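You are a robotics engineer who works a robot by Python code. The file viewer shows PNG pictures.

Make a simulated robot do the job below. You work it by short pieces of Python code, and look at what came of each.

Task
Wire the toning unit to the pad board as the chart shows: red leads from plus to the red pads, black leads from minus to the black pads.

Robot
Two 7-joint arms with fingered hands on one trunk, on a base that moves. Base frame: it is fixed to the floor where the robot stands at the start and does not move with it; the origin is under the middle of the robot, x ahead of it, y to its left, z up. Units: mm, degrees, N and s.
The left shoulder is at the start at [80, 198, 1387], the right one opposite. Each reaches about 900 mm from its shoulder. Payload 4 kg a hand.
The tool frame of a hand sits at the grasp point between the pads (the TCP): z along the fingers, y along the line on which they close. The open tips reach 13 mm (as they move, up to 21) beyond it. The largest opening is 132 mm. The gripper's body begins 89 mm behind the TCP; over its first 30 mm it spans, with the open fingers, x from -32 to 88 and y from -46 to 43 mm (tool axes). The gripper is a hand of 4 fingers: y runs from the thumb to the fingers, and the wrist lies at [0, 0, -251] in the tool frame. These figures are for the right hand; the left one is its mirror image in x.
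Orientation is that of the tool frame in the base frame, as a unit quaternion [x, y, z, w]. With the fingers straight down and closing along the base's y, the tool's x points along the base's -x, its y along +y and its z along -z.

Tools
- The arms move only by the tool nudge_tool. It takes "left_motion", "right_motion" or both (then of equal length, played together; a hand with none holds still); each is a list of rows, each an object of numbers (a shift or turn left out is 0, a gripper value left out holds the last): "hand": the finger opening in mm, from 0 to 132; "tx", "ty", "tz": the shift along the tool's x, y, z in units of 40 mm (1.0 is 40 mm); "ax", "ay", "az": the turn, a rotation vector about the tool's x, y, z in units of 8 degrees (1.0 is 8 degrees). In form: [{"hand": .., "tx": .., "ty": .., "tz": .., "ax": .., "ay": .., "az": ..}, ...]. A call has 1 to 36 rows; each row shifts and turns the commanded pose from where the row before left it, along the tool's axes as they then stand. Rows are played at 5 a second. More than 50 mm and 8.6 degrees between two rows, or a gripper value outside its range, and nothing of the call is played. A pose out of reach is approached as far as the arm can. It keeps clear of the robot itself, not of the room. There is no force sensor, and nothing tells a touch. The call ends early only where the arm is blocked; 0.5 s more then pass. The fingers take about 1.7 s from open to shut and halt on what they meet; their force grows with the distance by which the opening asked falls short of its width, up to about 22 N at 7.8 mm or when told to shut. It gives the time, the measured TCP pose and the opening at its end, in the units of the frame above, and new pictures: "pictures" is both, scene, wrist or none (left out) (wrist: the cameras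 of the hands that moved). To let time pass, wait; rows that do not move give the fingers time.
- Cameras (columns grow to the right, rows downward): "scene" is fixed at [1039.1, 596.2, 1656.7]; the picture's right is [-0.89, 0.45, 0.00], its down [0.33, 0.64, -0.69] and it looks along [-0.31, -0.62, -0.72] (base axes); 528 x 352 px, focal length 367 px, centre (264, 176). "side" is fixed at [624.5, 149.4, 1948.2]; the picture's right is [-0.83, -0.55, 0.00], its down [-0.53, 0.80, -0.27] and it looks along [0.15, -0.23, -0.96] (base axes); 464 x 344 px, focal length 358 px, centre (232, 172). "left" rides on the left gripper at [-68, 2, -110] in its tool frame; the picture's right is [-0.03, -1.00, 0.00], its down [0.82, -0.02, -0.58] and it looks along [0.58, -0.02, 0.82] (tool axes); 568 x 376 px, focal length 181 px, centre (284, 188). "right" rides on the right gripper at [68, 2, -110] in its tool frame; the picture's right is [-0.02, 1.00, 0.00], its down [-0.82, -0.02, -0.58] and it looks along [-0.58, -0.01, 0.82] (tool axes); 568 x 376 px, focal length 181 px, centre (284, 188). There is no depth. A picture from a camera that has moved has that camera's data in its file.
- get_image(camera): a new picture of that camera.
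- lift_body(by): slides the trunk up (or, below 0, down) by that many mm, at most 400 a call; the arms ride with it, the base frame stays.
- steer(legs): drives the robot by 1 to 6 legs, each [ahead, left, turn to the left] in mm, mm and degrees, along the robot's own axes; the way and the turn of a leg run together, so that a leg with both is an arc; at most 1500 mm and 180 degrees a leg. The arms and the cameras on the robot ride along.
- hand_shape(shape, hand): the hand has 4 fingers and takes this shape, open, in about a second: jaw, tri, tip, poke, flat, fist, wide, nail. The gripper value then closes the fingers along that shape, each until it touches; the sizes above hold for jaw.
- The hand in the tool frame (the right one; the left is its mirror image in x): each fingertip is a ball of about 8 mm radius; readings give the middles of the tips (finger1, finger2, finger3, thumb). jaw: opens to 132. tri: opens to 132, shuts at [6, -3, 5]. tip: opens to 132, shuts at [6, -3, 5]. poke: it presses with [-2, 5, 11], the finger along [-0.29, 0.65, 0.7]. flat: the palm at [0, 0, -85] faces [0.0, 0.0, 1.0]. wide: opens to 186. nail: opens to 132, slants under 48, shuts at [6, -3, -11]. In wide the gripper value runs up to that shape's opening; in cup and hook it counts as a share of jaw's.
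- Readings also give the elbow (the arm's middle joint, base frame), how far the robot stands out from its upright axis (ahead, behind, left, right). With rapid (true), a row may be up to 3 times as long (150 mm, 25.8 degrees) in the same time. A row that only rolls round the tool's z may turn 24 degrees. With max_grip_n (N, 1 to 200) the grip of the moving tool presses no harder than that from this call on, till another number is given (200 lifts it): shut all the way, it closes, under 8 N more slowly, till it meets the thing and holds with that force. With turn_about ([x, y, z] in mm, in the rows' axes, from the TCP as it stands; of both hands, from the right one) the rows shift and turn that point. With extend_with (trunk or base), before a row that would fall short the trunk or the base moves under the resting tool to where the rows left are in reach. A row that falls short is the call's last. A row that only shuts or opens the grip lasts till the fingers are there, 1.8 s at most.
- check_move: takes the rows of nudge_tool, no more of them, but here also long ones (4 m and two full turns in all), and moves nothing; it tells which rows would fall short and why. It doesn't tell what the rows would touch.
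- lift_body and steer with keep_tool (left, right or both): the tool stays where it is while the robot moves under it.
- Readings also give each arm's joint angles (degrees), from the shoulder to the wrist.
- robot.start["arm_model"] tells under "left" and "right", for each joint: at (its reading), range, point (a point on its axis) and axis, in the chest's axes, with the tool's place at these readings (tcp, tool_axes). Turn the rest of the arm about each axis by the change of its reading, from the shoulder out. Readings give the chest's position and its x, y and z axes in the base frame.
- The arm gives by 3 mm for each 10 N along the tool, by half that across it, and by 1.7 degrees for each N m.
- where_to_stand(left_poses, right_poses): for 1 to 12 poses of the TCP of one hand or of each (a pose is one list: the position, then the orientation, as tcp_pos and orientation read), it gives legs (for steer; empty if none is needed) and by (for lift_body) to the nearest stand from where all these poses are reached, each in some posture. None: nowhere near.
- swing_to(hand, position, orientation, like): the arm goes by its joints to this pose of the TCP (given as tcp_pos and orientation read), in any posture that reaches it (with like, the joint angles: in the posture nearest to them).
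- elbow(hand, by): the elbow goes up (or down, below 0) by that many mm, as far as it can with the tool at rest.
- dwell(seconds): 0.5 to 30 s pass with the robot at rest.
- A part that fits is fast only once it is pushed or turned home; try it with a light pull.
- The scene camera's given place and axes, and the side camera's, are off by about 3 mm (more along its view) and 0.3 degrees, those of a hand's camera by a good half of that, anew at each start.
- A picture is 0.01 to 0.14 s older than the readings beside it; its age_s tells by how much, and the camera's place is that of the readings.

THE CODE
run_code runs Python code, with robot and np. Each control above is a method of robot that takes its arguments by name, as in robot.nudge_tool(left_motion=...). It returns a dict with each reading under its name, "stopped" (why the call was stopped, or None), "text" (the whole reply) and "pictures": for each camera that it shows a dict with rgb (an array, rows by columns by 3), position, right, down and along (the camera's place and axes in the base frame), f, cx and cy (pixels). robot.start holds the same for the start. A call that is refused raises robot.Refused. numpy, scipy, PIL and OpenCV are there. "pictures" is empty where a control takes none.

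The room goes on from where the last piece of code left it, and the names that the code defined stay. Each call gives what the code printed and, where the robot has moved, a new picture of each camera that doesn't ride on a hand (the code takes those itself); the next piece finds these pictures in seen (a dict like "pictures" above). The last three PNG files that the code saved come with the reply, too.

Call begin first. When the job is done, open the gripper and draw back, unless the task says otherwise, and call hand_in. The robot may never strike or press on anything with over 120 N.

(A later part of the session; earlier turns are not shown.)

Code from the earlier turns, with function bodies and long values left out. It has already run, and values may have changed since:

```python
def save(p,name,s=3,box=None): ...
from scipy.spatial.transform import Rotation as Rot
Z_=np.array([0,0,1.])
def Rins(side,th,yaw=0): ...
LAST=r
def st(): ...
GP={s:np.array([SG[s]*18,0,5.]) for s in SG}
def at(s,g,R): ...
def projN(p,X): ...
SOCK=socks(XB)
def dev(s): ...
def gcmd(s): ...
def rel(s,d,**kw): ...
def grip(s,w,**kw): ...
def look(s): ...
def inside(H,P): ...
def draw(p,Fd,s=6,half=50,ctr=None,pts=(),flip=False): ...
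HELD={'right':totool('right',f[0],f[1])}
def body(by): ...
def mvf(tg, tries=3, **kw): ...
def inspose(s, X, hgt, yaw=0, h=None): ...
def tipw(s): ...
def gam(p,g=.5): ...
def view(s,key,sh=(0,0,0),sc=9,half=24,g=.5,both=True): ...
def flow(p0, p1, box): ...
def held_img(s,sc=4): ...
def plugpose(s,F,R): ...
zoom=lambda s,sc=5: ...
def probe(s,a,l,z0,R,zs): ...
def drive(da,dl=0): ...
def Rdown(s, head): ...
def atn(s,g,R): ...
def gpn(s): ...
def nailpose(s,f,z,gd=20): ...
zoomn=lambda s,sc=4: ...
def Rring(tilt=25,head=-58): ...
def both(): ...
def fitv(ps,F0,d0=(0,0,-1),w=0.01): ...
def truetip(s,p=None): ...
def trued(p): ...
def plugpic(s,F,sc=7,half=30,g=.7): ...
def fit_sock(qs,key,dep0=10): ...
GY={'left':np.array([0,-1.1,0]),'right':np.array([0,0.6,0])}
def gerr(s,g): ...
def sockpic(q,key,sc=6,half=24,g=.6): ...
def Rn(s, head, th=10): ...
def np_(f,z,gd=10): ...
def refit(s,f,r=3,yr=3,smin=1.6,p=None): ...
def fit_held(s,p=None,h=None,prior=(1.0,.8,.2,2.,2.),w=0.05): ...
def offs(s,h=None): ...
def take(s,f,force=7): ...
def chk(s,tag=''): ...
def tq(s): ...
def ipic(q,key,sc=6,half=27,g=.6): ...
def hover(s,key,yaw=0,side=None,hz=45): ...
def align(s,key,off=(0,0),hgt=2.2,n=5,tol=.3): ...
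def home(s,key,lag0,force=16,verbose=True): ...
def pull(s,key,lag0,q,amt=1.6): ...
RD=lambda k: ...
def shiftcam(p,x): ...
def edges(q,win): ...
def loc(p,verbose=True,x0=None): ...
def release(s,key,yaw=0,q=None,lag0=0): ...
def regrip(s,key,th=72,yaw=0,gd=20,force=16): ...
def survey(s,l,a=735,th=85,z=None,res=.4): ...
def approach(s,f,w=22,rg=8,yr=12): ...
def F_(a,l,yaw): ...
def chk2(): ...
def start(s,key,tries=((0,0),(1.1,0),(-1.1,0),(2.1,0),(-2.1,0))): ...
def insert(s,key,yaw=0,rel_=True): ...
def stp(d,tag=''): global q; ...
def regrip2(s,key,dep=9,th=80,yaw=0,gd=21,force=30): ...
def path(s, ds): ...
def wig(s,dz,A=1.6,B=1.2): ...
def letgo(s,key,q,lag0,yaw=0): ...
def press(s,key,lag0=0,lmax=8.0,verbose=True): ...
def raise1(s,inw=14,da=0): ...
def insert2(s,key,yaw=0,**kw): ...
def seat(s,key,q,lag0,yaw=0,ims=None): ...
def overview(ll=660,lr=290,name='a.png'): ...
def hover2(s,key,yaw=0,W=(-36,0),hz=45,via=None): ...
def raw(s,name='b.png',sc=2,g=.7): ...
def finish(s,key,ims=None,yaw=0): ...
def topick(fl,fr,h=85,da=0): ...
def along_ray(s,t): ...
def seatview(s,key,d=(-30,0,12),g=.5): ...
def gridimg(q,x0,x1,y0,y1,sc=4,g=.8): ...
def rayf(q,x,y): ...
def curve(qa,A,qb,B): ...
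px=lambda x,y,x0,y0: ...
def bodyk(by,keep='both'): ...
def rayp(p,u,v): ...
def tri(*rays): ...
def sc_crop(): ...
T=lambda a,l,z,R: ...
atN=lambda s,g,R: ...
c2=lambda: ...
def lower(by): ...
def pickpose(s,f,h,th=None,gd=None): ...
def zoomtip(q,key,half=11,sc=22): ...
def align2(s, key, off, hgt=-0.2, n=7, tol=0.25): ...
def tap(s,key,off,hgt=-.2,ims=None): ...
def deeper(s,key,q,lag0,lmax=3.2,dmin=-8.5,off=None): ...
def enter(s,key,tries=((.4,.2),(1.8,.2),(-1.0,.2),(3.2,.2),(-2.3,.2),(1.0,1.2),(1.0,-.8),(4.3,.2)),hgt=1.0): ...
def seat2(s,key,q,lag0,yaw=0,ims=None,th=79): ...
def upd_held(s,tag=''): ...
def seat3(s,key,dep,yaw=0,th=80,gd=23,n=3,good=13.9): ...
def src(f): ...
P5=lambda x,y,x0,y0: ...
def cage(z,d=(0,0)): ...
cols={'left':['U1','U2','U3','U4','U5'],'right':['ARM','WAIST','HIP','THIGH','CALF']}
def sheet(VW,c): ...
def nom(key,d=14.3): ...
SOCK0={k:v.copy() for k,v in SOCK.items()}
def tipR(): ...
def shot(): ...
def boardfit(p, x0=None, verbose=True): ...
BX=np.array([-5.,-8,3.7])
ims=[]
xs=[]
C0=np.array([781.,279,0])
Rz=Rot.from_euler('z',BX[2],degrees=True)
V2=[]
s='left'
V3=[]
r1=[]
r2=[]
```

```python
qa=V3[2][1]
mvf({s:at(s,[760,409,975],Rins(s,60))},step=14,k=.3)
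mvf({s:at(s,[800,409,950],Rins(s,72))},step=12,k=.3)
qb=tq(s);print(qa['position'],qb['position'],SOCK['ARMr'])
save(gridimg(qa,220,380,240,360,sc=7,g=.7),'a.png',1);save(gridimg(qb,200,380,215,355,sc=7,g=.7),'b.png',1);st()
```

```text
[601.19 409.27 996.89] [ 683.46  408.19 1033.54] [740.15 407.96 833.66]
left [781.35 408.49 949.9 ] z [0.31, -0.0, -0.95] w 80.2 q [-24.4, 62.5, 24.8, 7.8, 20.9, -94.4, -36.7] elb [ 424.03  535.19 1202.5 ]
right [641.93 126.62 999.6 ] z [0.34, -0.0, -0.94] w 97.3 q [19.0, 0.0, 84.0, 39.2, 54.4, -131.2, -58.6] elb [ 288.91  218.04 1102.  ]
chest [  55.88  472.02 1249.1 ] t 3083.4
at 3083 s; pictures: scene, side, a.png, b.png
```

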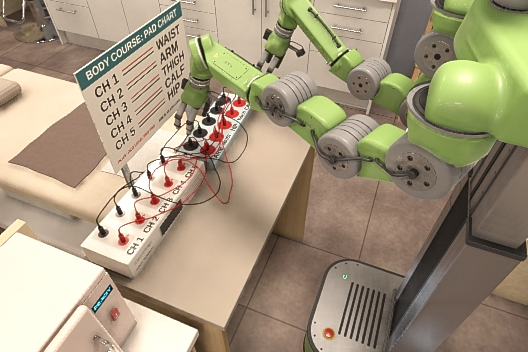

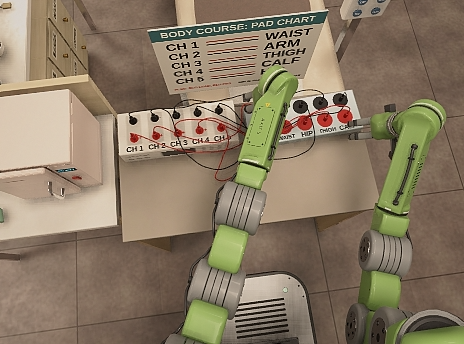

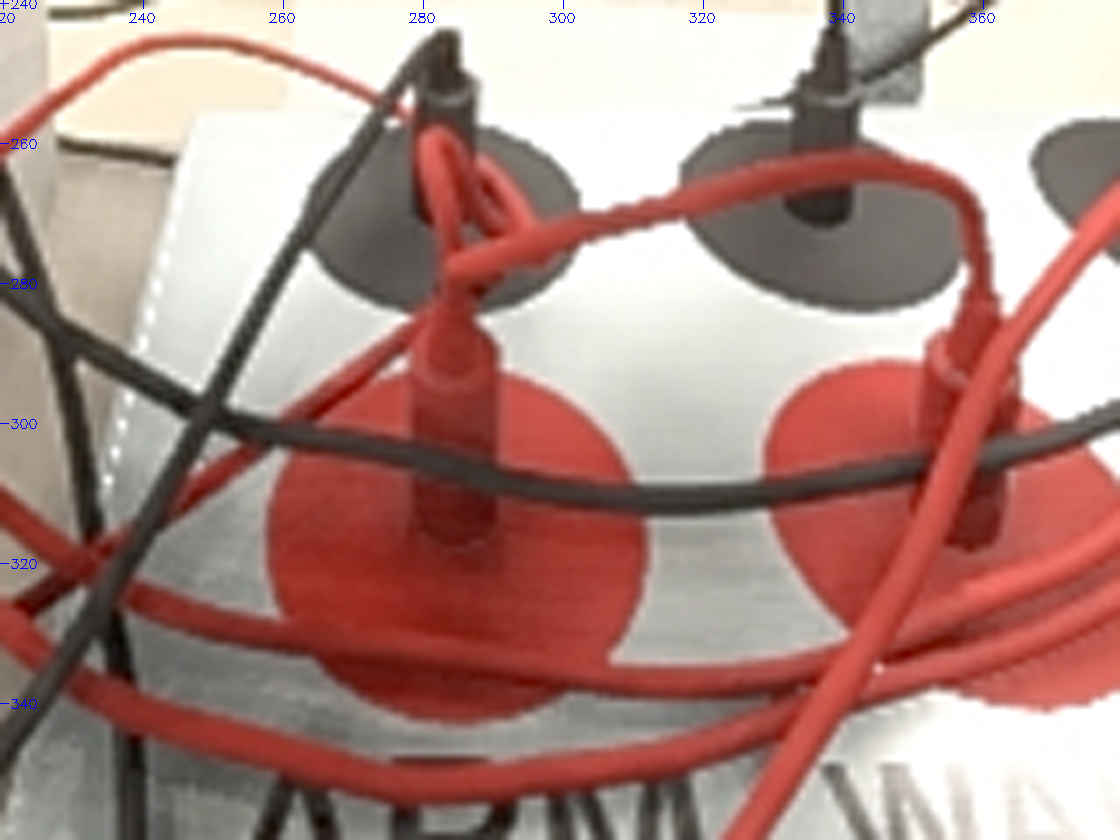

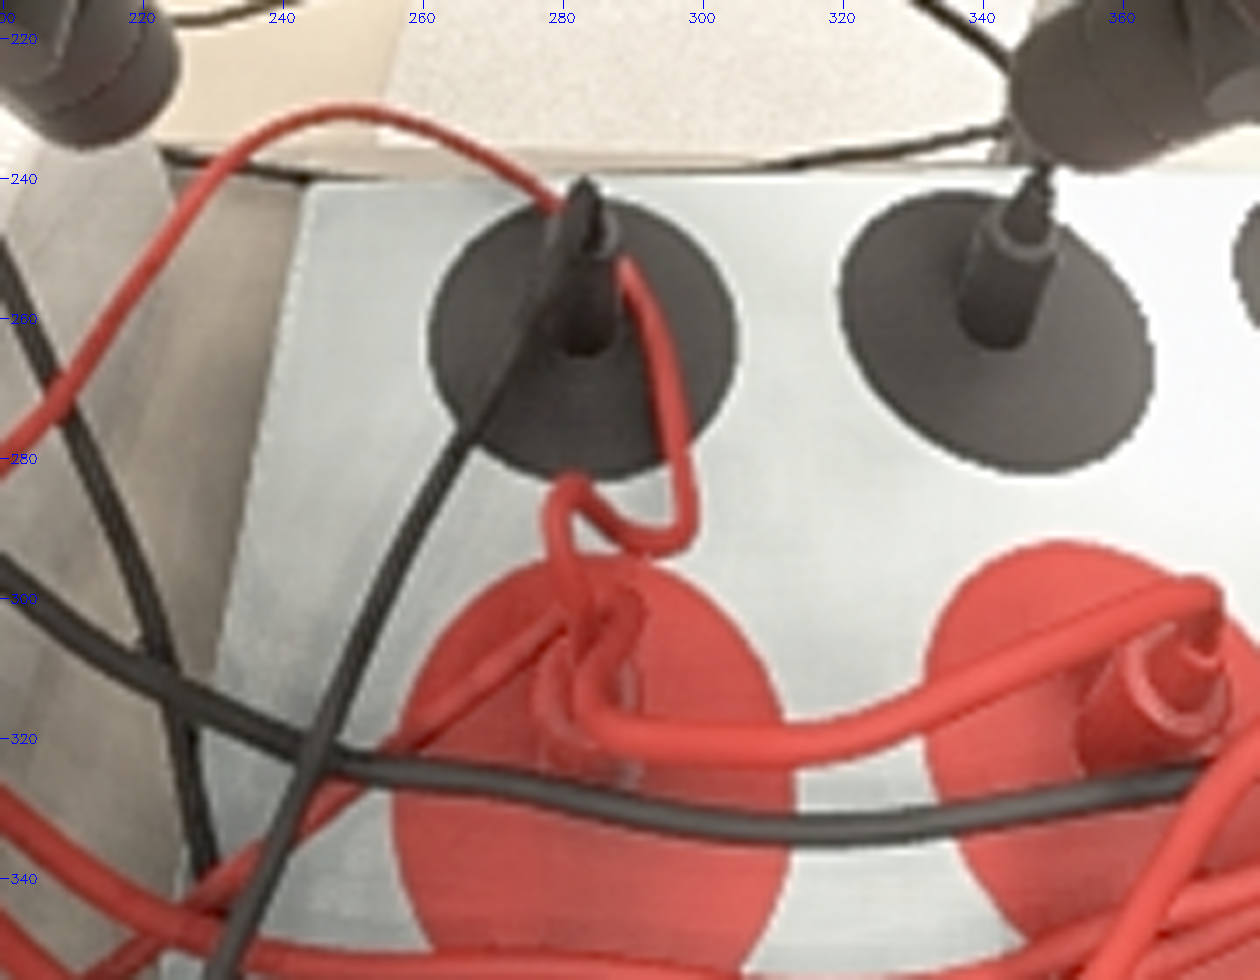

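```python
PA=lambda L:[(220+x/7-.5,240+y/7-.5) for x,y in L];PB=lambda L:[(200+x/7-.5,215+y/7-.5) for x,y in L]
print('R2 left');curve(qa,PA([(415,325),(380,350),(340,382),(300,413),(240,460),(180,500)]),qb,PB([(590,605),(565,622),(500,668),(450,708),(400,750),(330,812),(250,865),(190,900)]))
print('R2 right');curve(qa,PA([(460,268),(500,252),(560,230),(650,208),(750,175)]),qb,PB([(585,700),(610,733),(680,741),(760,746),(840,738),(920,703),(1050,645)]))
print('K8');curve(qa,PA([(120,368),(230,422),(330,440),(400,456),(455,472),(520,487),(620,497),(750,493)]),qb,PB([(0,568),(100,648),(200,705),(300,750),(400,772),(500,785),(600,803),(700,820),(800,831),(900,826),(1050,800)]))
print('K4');curve(qa,PA([(350,165),(300,243),(250,335),(205,415),(150,520),(100,610)]),qb,PB([(570,220),(520,345),(470,430),(420,520),(370,620),(320,740),(270,860),(225,970)]))
print('R7');curve(qa,PA([(200,620),(330,640),(455,655),(600,678)]),qb,PB([(120,895),(200,932),(300,958),(450,968),(600,975),(750,985)]))
print('R1');
for a_,b_ in (((440,135),(570,485)),((522,235),(672,542))): print(tri(rayf(qa,*PA([a_])[0]),rayf(qb,*PB([b_])[0])))
print(fit_sock([q for l,q in V3]+[qb],'ARMr')[0])
```

```text
R2 left
(278.7857142857143, 285.92857142857144) [745.3 413.7 860.6] 0.0
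(273.7857142857143, 289.5) [742.9 418.3 858.6] 0.1
(268.07142857142856, 294.07142857142856) [739.8 423.6 856.2] 0.1
(262.35714285714283, 298.5) [736.8 428.5 854.1] 0.1
(253.78571428571428, 305.2142857142857) [731.6 435.7 851.9] 0.1
(245.21428571428572, 310.92857142857144) [727.4 442.6 849.9] 0.1
R2 right
(285.2142857142857, 277.7857142857143) [730.8 407.9 882.9] 0.0
(290.92857142857144, 275.5) [726.9 403.2 888.7] 0.1
(299.5, 272.35714285714283) [725.1 396.5 893.4] 0.1
(312.3571428571429, 269.2142857142857) [724.6 386.5 897.1] 0.0
(326.6428571428571, 264.5) [728.4 374.5 898.8] 0.1
K8
(236.64285714285714, 292.07142857142856) [736.6 452.1 860.9] 0.1
(252.35714285714286, 299.7857142857143) [733.7 437.1 855.6] 0.2
(266.64285714285717, 302.35714285714283) [732.4 424.1 854.5] 0.1
(276.64285714285717, 304.6428571428571) [732.1 415.2 852.6] 0.2
(284.5, 306.92857142857144) [731.7 408.1 850.7] 0.2
(293.7857142857143, 309.07142857142856) [731.1 399.4 849.3] 0.3
(308.07142857142856, 310.5) [730.1 386.9 849.2] 0.2
(326.6428571428571, 309.92857142857144) [730.8 370.1 849.7] 0.1
K4
(269.5, 263.07142857142856) [764.3 424.4 871.3] 0.1
(262.35714285714283, 274.2142857142857) [754.5 430.6 865.6] 0.1
(255.21428571428572, 287.35714285714283) [744.  436.3 859.5] 0.0
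(248.78571428571428, 298.7857142857143) [732.4 440.2 858. ] 0.0
(240.92857142857142, 313.7857142857143) [721.  444.6 854.2] 0.0
(233.78571428571428, 326.6428571428571) [716.8 449.1 845.4] 1.8
R7
(248.07142857142858, 328.07142857142856) [718.6 438.6 841.9] 0.2
(266.64285714285717, 330.92857142857144) [718.7 422.9 839.2] 0.2
(284.5, 333.07142857142856) [719.  407.5 837.1] 0.2
(305.2142857142857, 336.3571428571429) [719.1 389.7 833.9] 0.1
R1
(array([751.22, 410.81, 886.42]), [0.0, 0.0])
(array([752.65, 398.77, 869.42]), [0.2, 0.2])
[11.59 -1.03 -1.58]
at 3083 s; pictures: none, as the robot has not moved
```

```python
mvf({'left':at('left',[750,440,990],Rins('left',65))},step=14,astep=5,k=.3)
mvf({'left':at('left',[670,720,1020],Rins('left',72))},step=20,astep=5,k=.3)
s='right';key='ARMr'
mvf({s:at(s,[730,380,990],Rins(s,78))},step=18,k=.3,hand=17)
R=Rins(s,83);g=SOCK[key]+Z_*(2.6+23)
mvf({s:at(s,g+[0,0,70]-R@GY[s],R)},step=12,k=.3)
def settle(gt,n=4,tol=.5):
    for i in range(n):
        q=tq(s);e=q['tcp']+q['R']@(GP[s]+GY[s])-gt
        if np.abs(e[:2]).max()<tol and abs(e[2])<1: break
        rel(s,-e*.75)
    print('  at',(gt-g).round(0),'err',e.round(1),'lag',q['lag'].round(1));return q
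ims=[]
for dz in (42,28):
    rel(s,[0,0,g[2]+dz-gcmd(s)[2]],step=5);q=settle(g+[0,0,dz]);ims.append(gridimg(q,235,335,150,240,sc=7,g=.6))
save(np.hstack(ims),'a.png',1);print(LAST[s+'_fingertips']);st()
```

```text
at [ 0.  0. 42.] err [-0.3 -0.  -0.9] lag [-0.1 -0.1 -0.9]
  at [ 0.  0. 28.] err [0.4 0.3 0.3] lag [-1.  -0.3  0.2]
[[18.0, 17.0, 5.2], [-18.4, 15.6, 5.4], [-18.5, -15.5, 4.5], [17.4, -15.5, 5.2]]
left [ 653.84  721.52 1018.6 ] z [0.31, -0.0, -0.95] w 80.2 q [6.8, 0.6, 92.5, 30.5, 51.7, -133.8, -45.9] elb [ 301.28  689.99 1122.2 ]
right [721.5  407.78 889.9 ] z [0.12, 0.0, -0.99] w 16.5 q [-13.5, 34.2, 49.4, 16.8, 36.2, -114.3, -39.1] elb [ 387.7   335.95 1124.9 ]
chest [  56.22  474.24 1243.  ] t 3097.3
at 3097 s; pictures: scene, side, a.png
```

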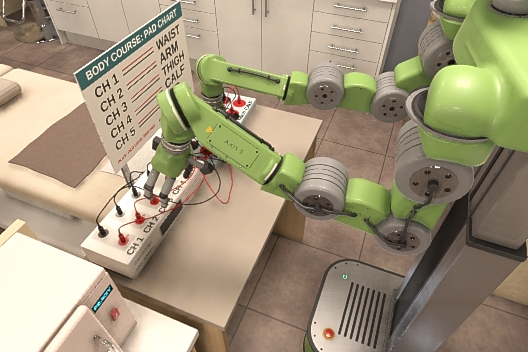

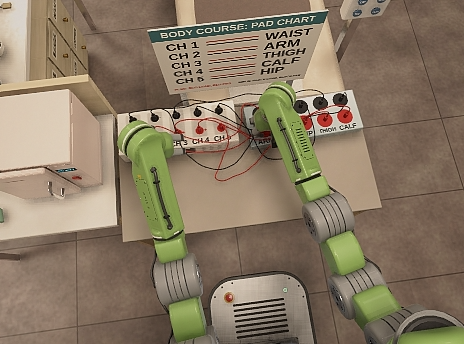

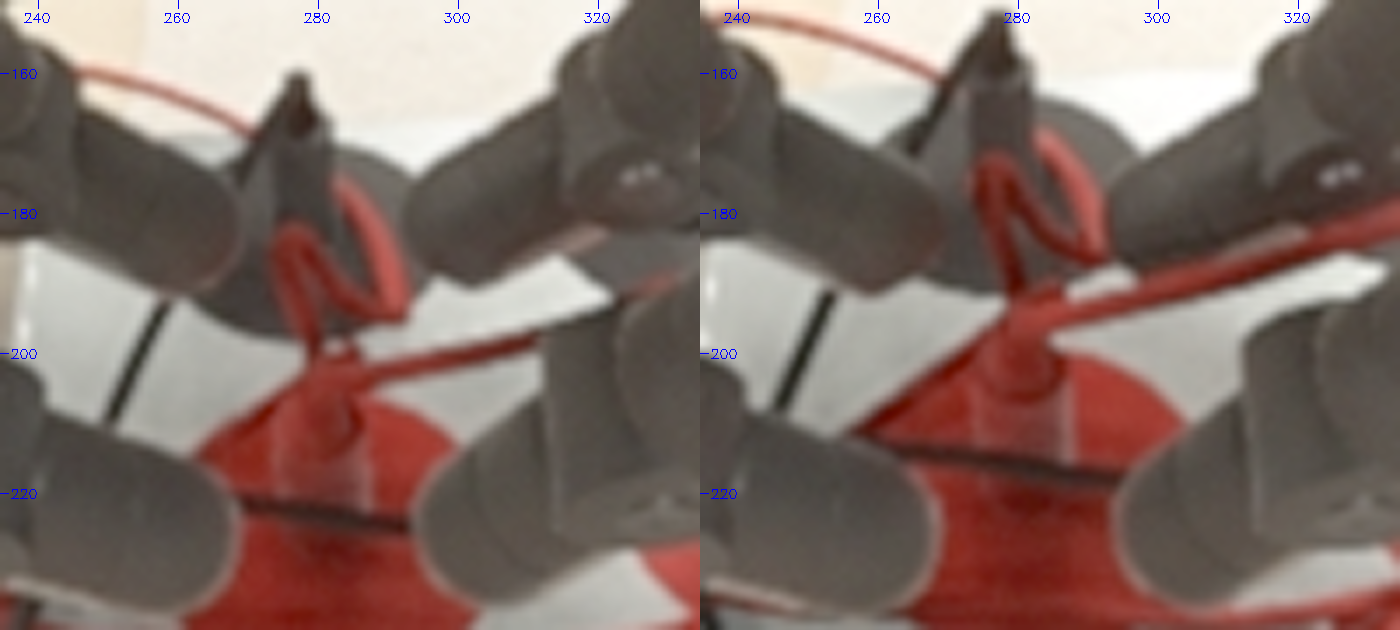

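```python
ims=[]
for dz in (15,7,0):
    rel(s,[0,0,g[2]+dz-gcmd(s)[2]],step=4);q=settle(g+[0,0,dz]);ims.append(gridimg(q,245,315,155,215,sc=7,g=.6))
save(np.hstack(ims),'a.png',1);print(LAST[s+'_fingertips']);save(gridimg(q,240,320,150,215,sc=13,g=.6),'b.png',1)
```

```text
at [ 0.  0. 15.] err [ 0.   0.5 -0.1] lag [-1.7  0.1  0.2]
  at [0. 0. 7.] err [-0.1 -0.5 -0.2] lag [-1.1  0.  -0.5]
  at [0. 0. 0.] err [ 0.2 -0.   0.1] lag [-0.7 -0.5 -0.2]
[[18.0, 17.0, 5.2], [-18.4, 15.6, 5.4], [-18.5, -15.5, 4.5], [17.4, -15.5, 5.2]]
at 3102 s; pictures: scene, side, a.png, b.png
```

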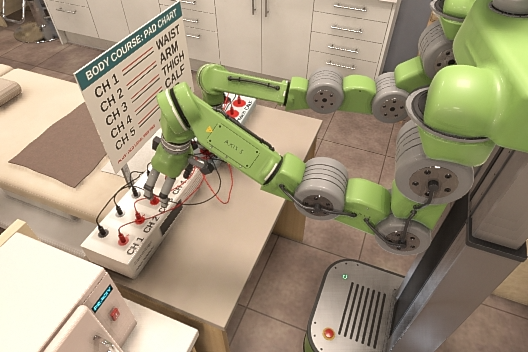

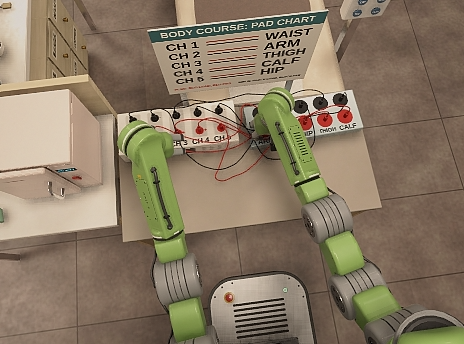

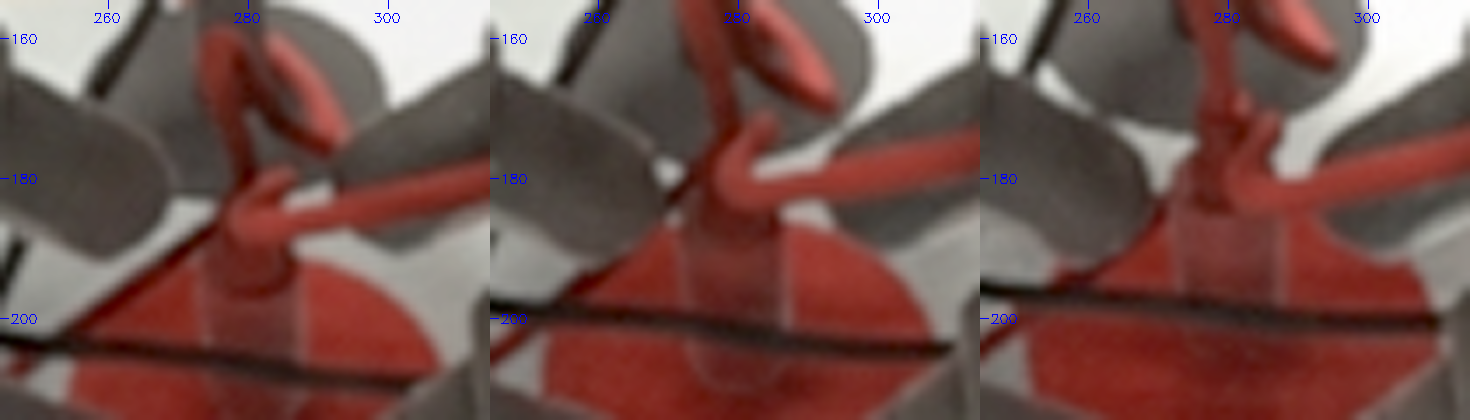

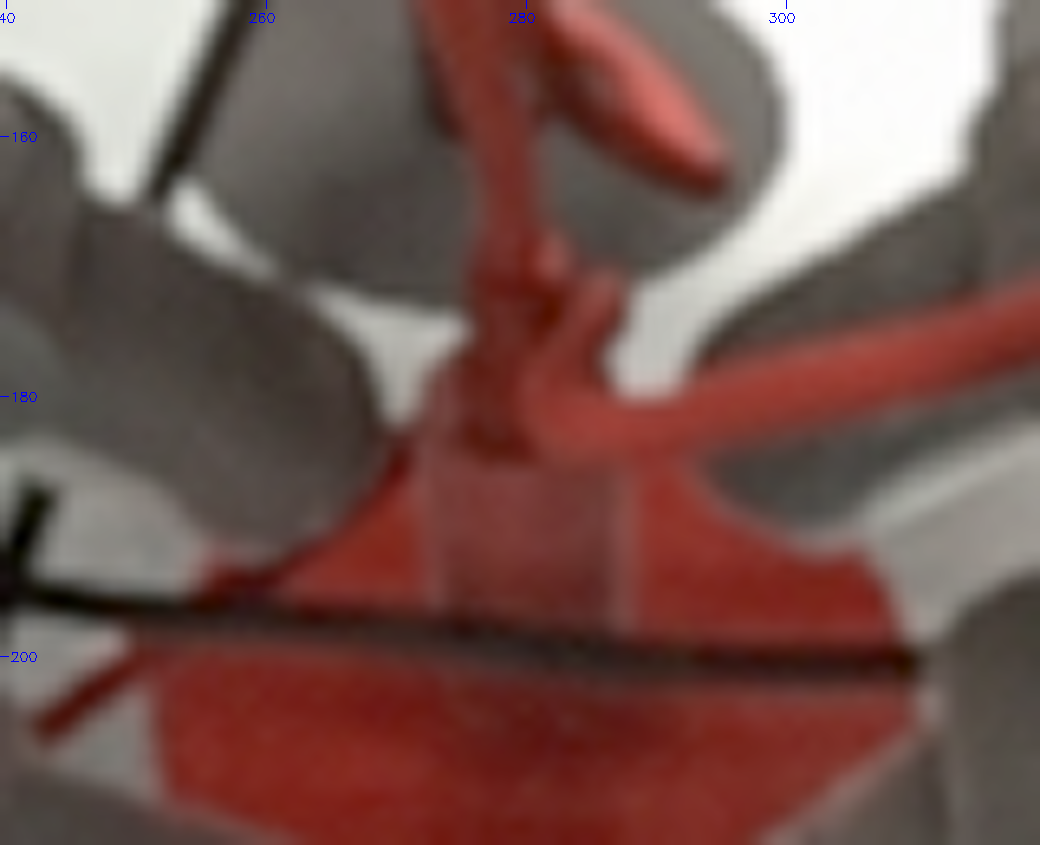

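```python
rel(s,[0,0.6,0]);q=tq(s);lag0=q['lag'][2]
HELD[s]=(q['R'].T@(SOCK[key]+Z_*2.6-q['tcp']),q['R'].T@-Z_)
r=grip(s,0,max_grip_n=6);print(r[s+'_fingertips'],r['stopped'])
q=tq(s);print(q['lag'],q['tip']-SOCK[key]);save(gridimg(q,240,320,150,215,sc=13,g=.6),'b.png',1)
```

```text
[[18.2, 6.3, 6.3], [-18.3, 13.6, 3.8], [-17.7, -11.6, 4.8], [18.4, -4.6, 5.7]] None
[-0.77 -1.02 -0.27] [ -0.12  -0.03 -11.52]
at 3103 s; pictures: scene, side, b.png
```

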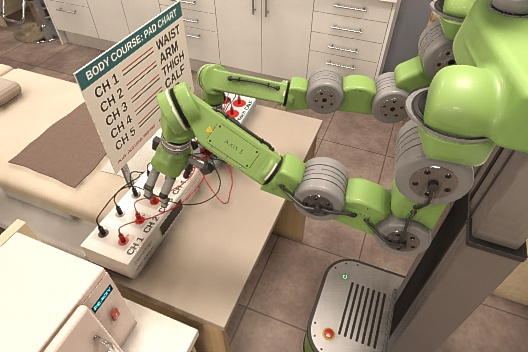

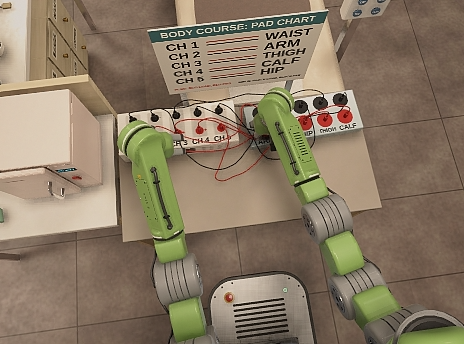

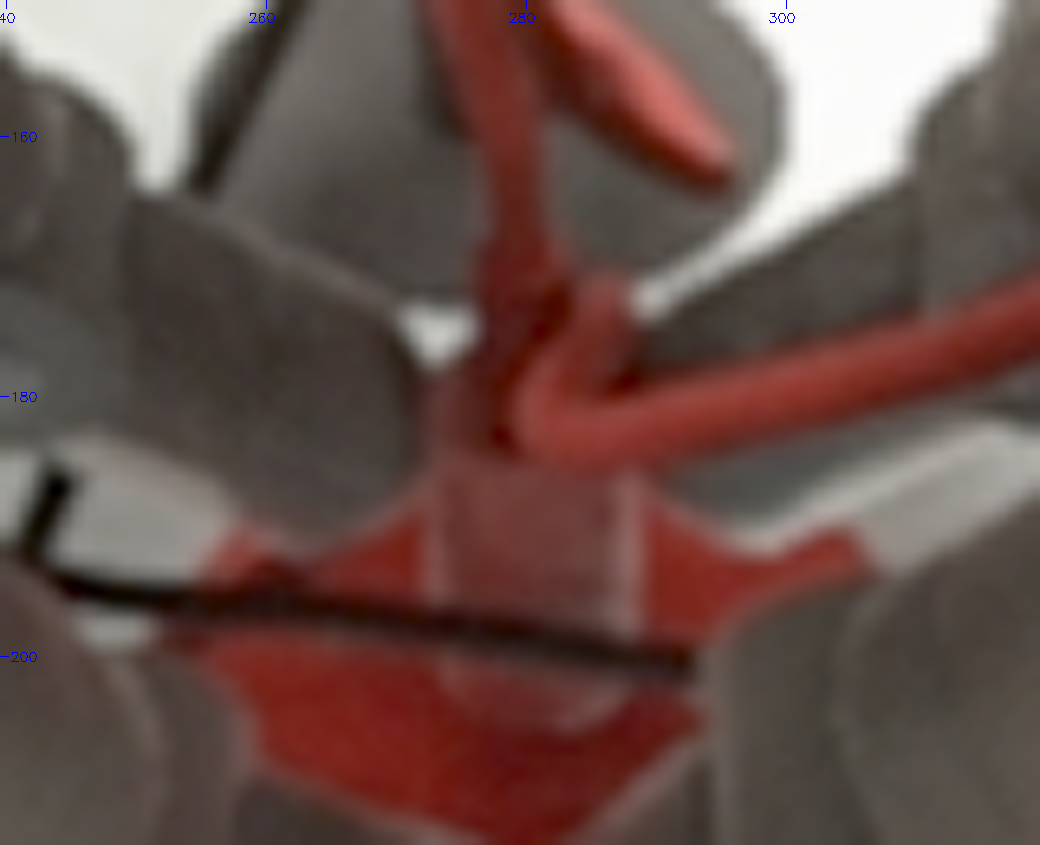

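```python
ims=[];ok=True
for F_n in (11,17,24):
    r=grip(s,0,max_grip_n=F_n);ft=np.array(r[s+'_fingertips']);q=tq(s)
    print(F_n,ft[1:3].tolist(),'gap',round(ft[1,1]-ft[2,1],1),r['stopped'],(q['tip']-SOCK[key]).round(1));ims.append(gridimg(q,250,310,155,215,sc=7,g=.6))
    if r['stopped'] or ft[1,1]-ft[2,1]<20 or abs((q['tip']-SOCK[key])[0])>1.6: ok=False;break
save(np.hstack(ims),'a.png',1);print(ok)
```

```text
11 [[-18.4, 12.6, 5.5], [-17.7, -11.6, 4.8]] gap 24.2 None [  0.    0.1 -11.4]
17 [[-18.3, 11.0, 4.3], [-18.4, -11.2, 3.8]] gap 22.2 None [ -0.2   0.1 -11.6]
24 [[-17.3, 10.2, 4.1], [-18.4, -11.2, 3.8]] gap 21.4 None [ -0.2  -0.  -11.8]
True
at 3106 s; pictures: scene, side, a.png
```

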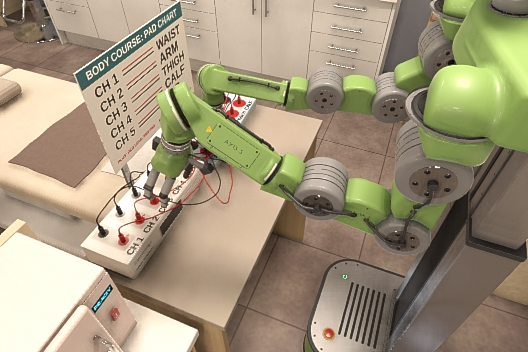

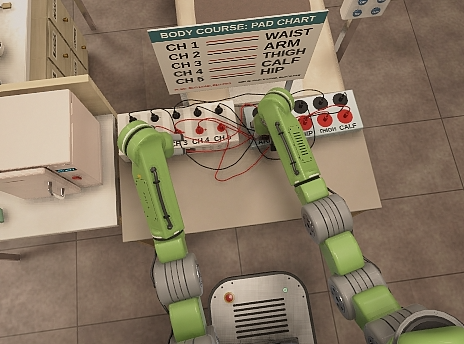

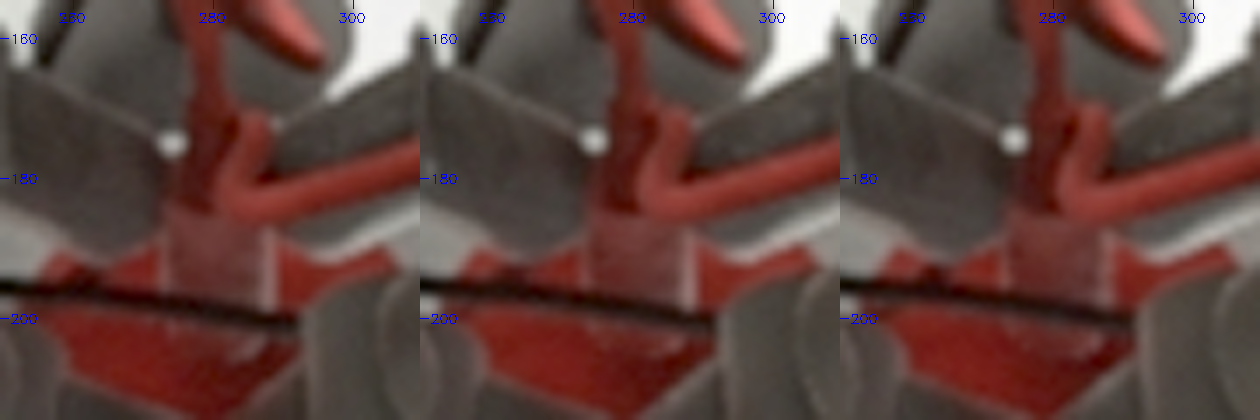

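```python
q=tq(s);log=[];e=q['tip']-SOCK[key];L=q['lag'][2]-lag0;slow=0
for i in range(14):
    z=e[2]
    if L<3.0: rel(s,[0,0,-min(2.0,3.9-L)]);tag='p'
    else: wig(s,1.3 if L<5.5 else 1.0,A=1.2,B=1.0);tag='w'
    q=tq(s);e=q['tip']-SOCK[key];L=q['lag'][2]-lag0;ft=np.array(LAST[s+'_fingertips']);gap=ft[1,1]-ft[2,1]
    log.append('%s %.1f/%.1f/x%.1f/g%.0f'%(tag,e[2],L,e[0],gap))
    slow=slow+1 if (z-e[2]<.45 and e[2]<-15.3) else 0
    if L>8.3 or e[2]<-18.5 or (slow>=2 and L>6.5) or gap<18.5 or abs(e[0])>3: break
print(' | '.join(log));im1=gridimg(q,250,310,155,215,sc=8,g=.6)
rel(s,[q['lag'][0]*.3,0,q['lag'][2]-lag0-.5],step=4);grip(s,20)
q=tq(s);im2=gridimg(q,250,310,155,215,sc=8,g=.6)
rel(s,[0,0,10],step=4);print(dev(s)[:3]);q=tq(s);im3=gridimg(q,250,310,155,215,sc=8,g=.6)
save(np.hstack([im1,im2,im3]),'a.png',1);raw(s)
```

```text
p -12.1/1.3/x-0.1/g21 | p -12.5/2.8/x-0.1/g21 | p -12.6/3.7/x0.1/g21 | w -13.0/4.7/x-0.1/g21 | w -14.0/4.9/x0.4/g21 | w -15.2/5.1/x0.9/g21 | w -15.7/5.8/x0.8/g21 | w -15.9/6.6/x1.0/g21 | w -16.2/7.2/x1.3/g21
[-0.47  0.99  0.89]
at 3122 s; pictures: scene, side, a.png, b.png
```

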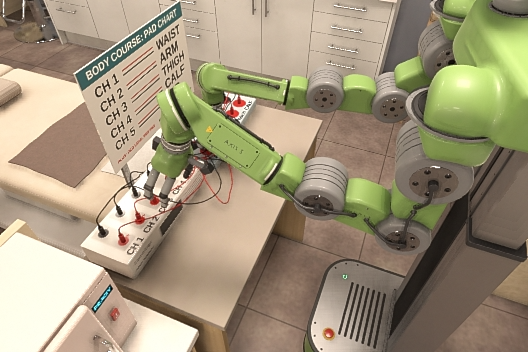

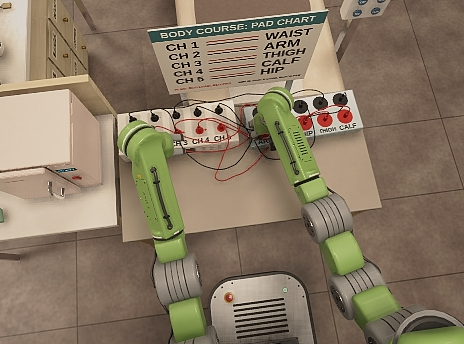

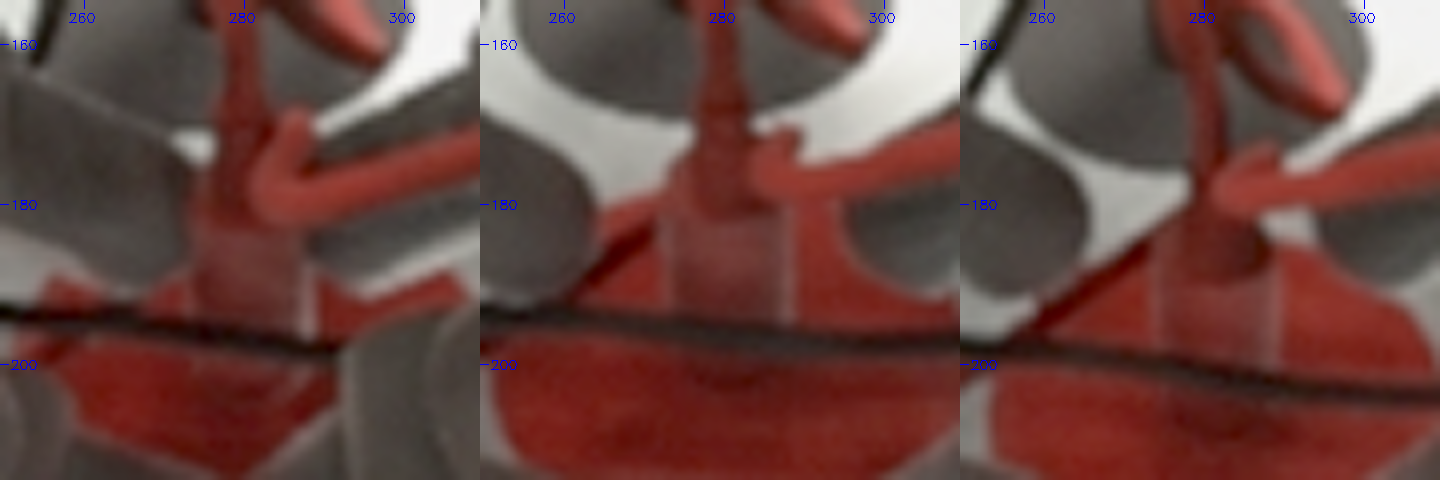

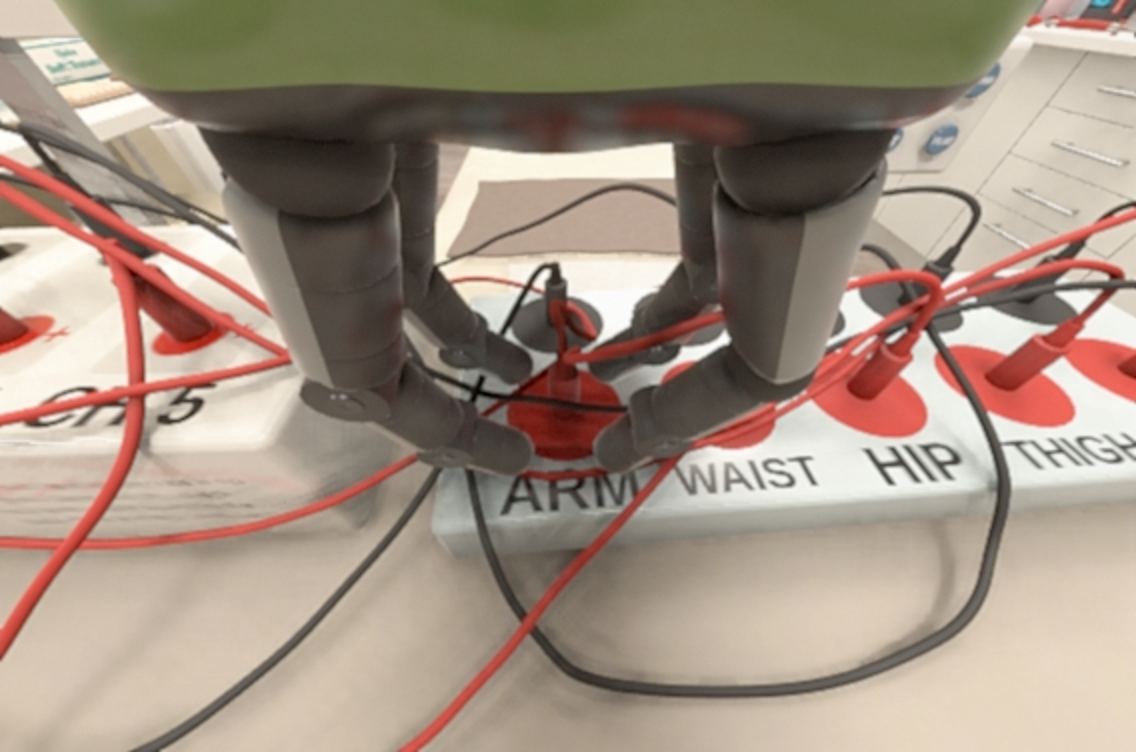

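```python
for dz in (12,15,25):
    rel(s,[0,0,dz],step=5);print(dev(s)[:3])
    if dev(s)[2]<-3: raise RuntimeError('pull')
raw(s,'c.png')
rel(s,[0,0,60],step=14)
mvf({'right':at('right',[660,130,1000],Rins('right',70))},step=20,k=.3,hand=60)
s='left';V3=[]
mvf({s:at(s,[740,560,1020],Rins(s,55))},step=18,astep=5,k=.3,hand=80)
for l,a,z in [(470,750,995),(440,745,975),(409,742,965),(375,742,965),(345,742,965),(310,745,970)]:
    mvf({s:at(s,[a,l,z],Rins(s,50))},step=16,k=.3)
    try: V3.append((l,tq(s)))
    except Exception as e: print(l,e)
r1=[];r2=[]
for key in ('ARMr','WAISTr','HIPr','ARMk','WAISTk','HIPk'):
    vs=[q for l,q in V3 if abs(l-SOCK[key][1])<110];x,Fd=fit_sock(vs,key);print(key,x.round(1),[float(round(fit_sock([v],key)[0][0],1)) for v in vs])
for l,q in V3[:5]:
    ctr=projN(q,SOCK['ARMr']+Z_*18)
    r1.append(draw(gam(q,.8),[],6,26,ctr=ctr,flip=True));r2.append(draw(gam(q,.8),[nom('ARMr')],6,26,ctr=ctr,flip=True))
save(np.vstack([np.hstack(r1),np.hstack(r2)]),'a.png',1);save(gam(V3[3][1],.8)['rgb'][::-1,::-1][200:,150:420],'b.png',4.5);st()
```

```text
[ 1.   -0.82 -0.21]
[ 1.34 -1.65 -0.11]
[-0.33 -0.98 -0.01]
ARMr [14.3 -0.5  0.4] [14.3, 14.5, 13.7, 14.2, 14.1, 13.8]
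WAISTr [13.9 -0.2 -0.3] [14.1, 13.7, 13.9, 14.5, 13.7]
HIPr [14.2 -0.3 -0.8] [13.9, 14.2, 15.0]
ARMk [13.7 -0.3  0.4] [13.5, 13.8, 13.5, 13.7, 13.5, 14.1]
WAISTk [14.2 -0.1  0.4] [14.0, 13.7, 14.0, 14.2, 14.1]
HIPk [14.5 -0.1 -0.2] [14.6, 14.5, 14.2]
left [727.4  311.22 963.5 ] z [0.64, -0.0, -0.76] w 80.2 q [-39.6, 29.8, 52.4, 21.8, -0.6, -86.4, -24.2] elb [ 327.    508.63 1117.2 ]
right [642.97 128.89 995.9 ] z [0.34, 0.0, -0.94] w 59.4 q [18.7, -0.2, 86.1, 35.7, 52.6, -128.7, -60.5] elb [ 288.56  220.07 1107.1 ]
chest [  54.89  471.03 1250.  ] t 3140.5
at 3140 s; pictures: scene, side, c.png, a.png, b.png
```

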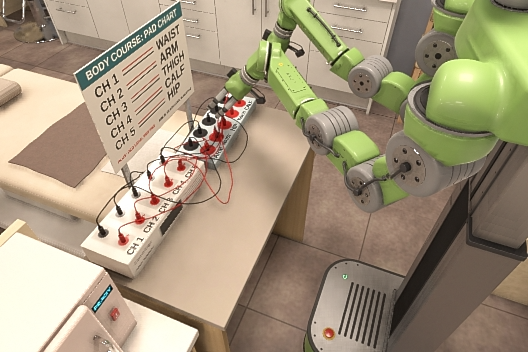

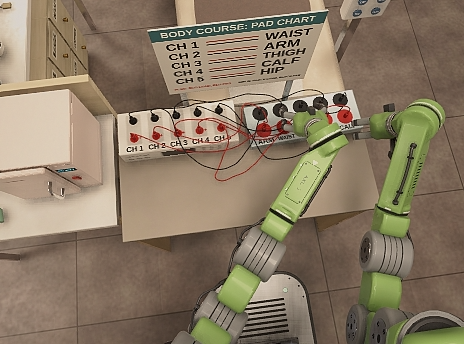

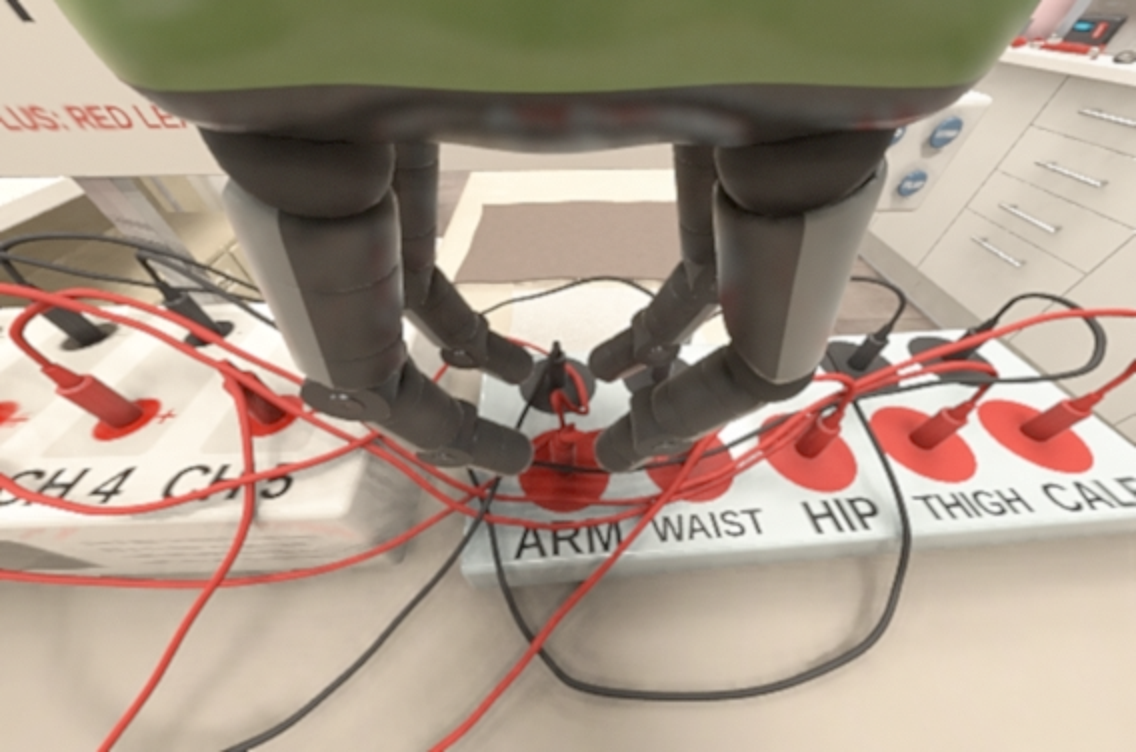

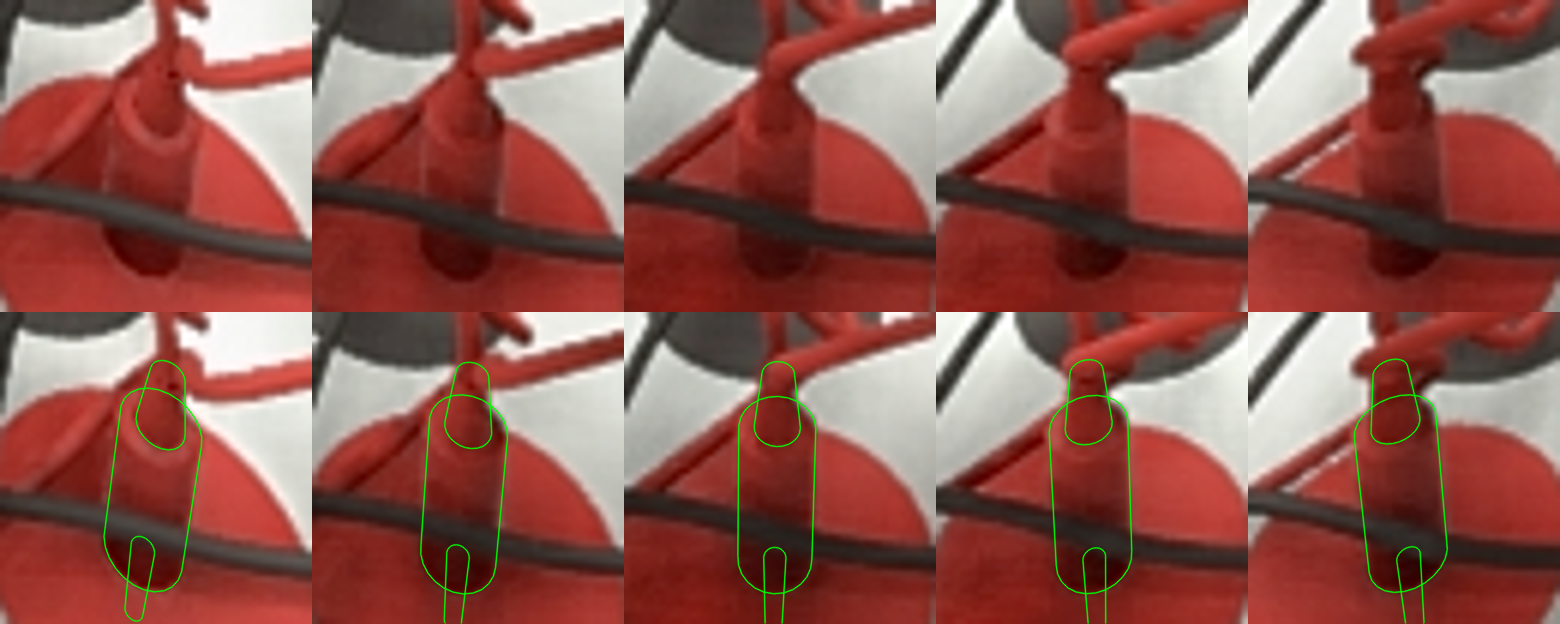

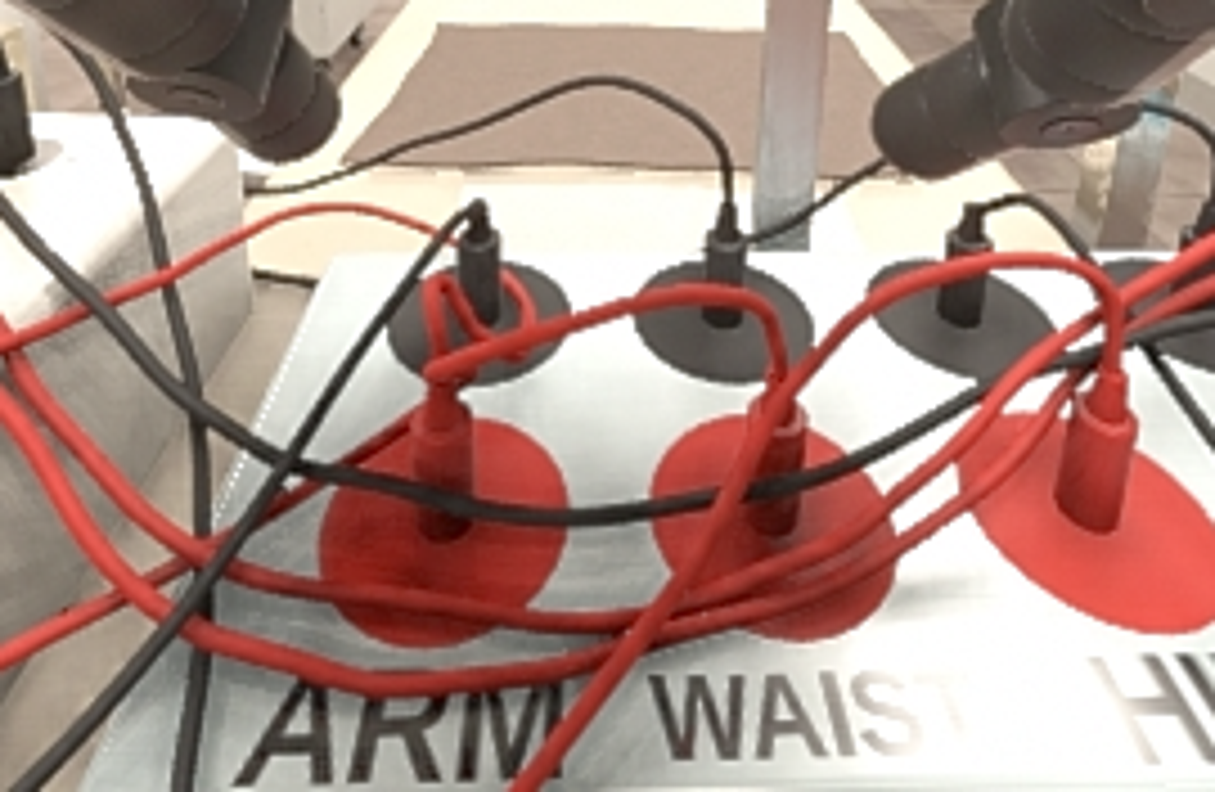

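```python
mvf({'left':at('left',[740,420,1010],Rins('left',58))},step=16,astep=5,k=.3)
VU=[]
for l in (549,619,689,759,829):
    mvf({'left':at('left',[752,l,1005],Rins('left',66))},step=16,astep=5,k=.3);VU.append(tq('left'))
rows=[]
for c in 'kr':
    ims=[]
    for i,nm in enumerate(['U5','U4','U3','U2','U1']):
        key=nm+c;x,Fd=fit_sock(VU[max(0,i-1):i+2],key);print(key,x.round(1))
        ims.append(draw(gam(VU[i],.7),[],7,21,ctr=projN(VU[i],SOCK[key]+Z_*14),flip=True))
    rows.append(np.hstack(ims[::-1]))
save(np.vstack(rows),'a.png',1)
mvf({'left':at('left',[630,740,1040],Rins('left',66)),'right':at('right',[630,200,1030],Rins('right',66))},step=20,k=.3,hand=100)
body(45);drive(-120)
ps=robot.get_image(camera='side')['pictures']['side'];save(ps['rgb'][0:200,105:385],'b.png',5)
pl=look('left');pr=look('right')
save(np.hstack([gam(pl,.9)['rgb'][::-1,::-1][70:],gam(pr,.9)['rgb'][::-1,::-1][70:]]),'c.png',1.6);st()
```

```text
U5k [14.6 -0.  -0.6]
U4k [14.1  0.2 -0.1]
U3k [14.3  0.1  0. ]
U2k [14.2 -0.1 -0.3]
U1k [14.   0.4 -0.9]
U5r [13.8  0.  -0.4]
U4r [14.4  0.   0. ]
U3r [14.5  0.1 -0.2]
U2r [13.7  0.2 -0.4]
U1r [14.3  0.2 -0.1]
chest [ -70.02  475.2  1268.3 ] [305.5, 366.0, -49.4]
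left [ 487.61  739.88 1081.4 ] z [0.41, -0.01, -0.91] w 99.4 q [10.9, -11.6, 96.1, 49.8, 61.1, -142.8, -42.1] elb [ 143.81  696.63 1124.1 ]
right [ 486.97  199.71 1074.  ] z [0.4, -0.0, -0.91] w 99.4 q [11.2, -11.7, 95.5, 49.3, 59.6, -141.0, -44.1] elb [ 142.69  253.46 1125.9 ]
chest [ -70.02  475.2  1268.3 ] t 3156.3
at 3156 s; pictures: scene, side, a.png, b.png, c.png
```

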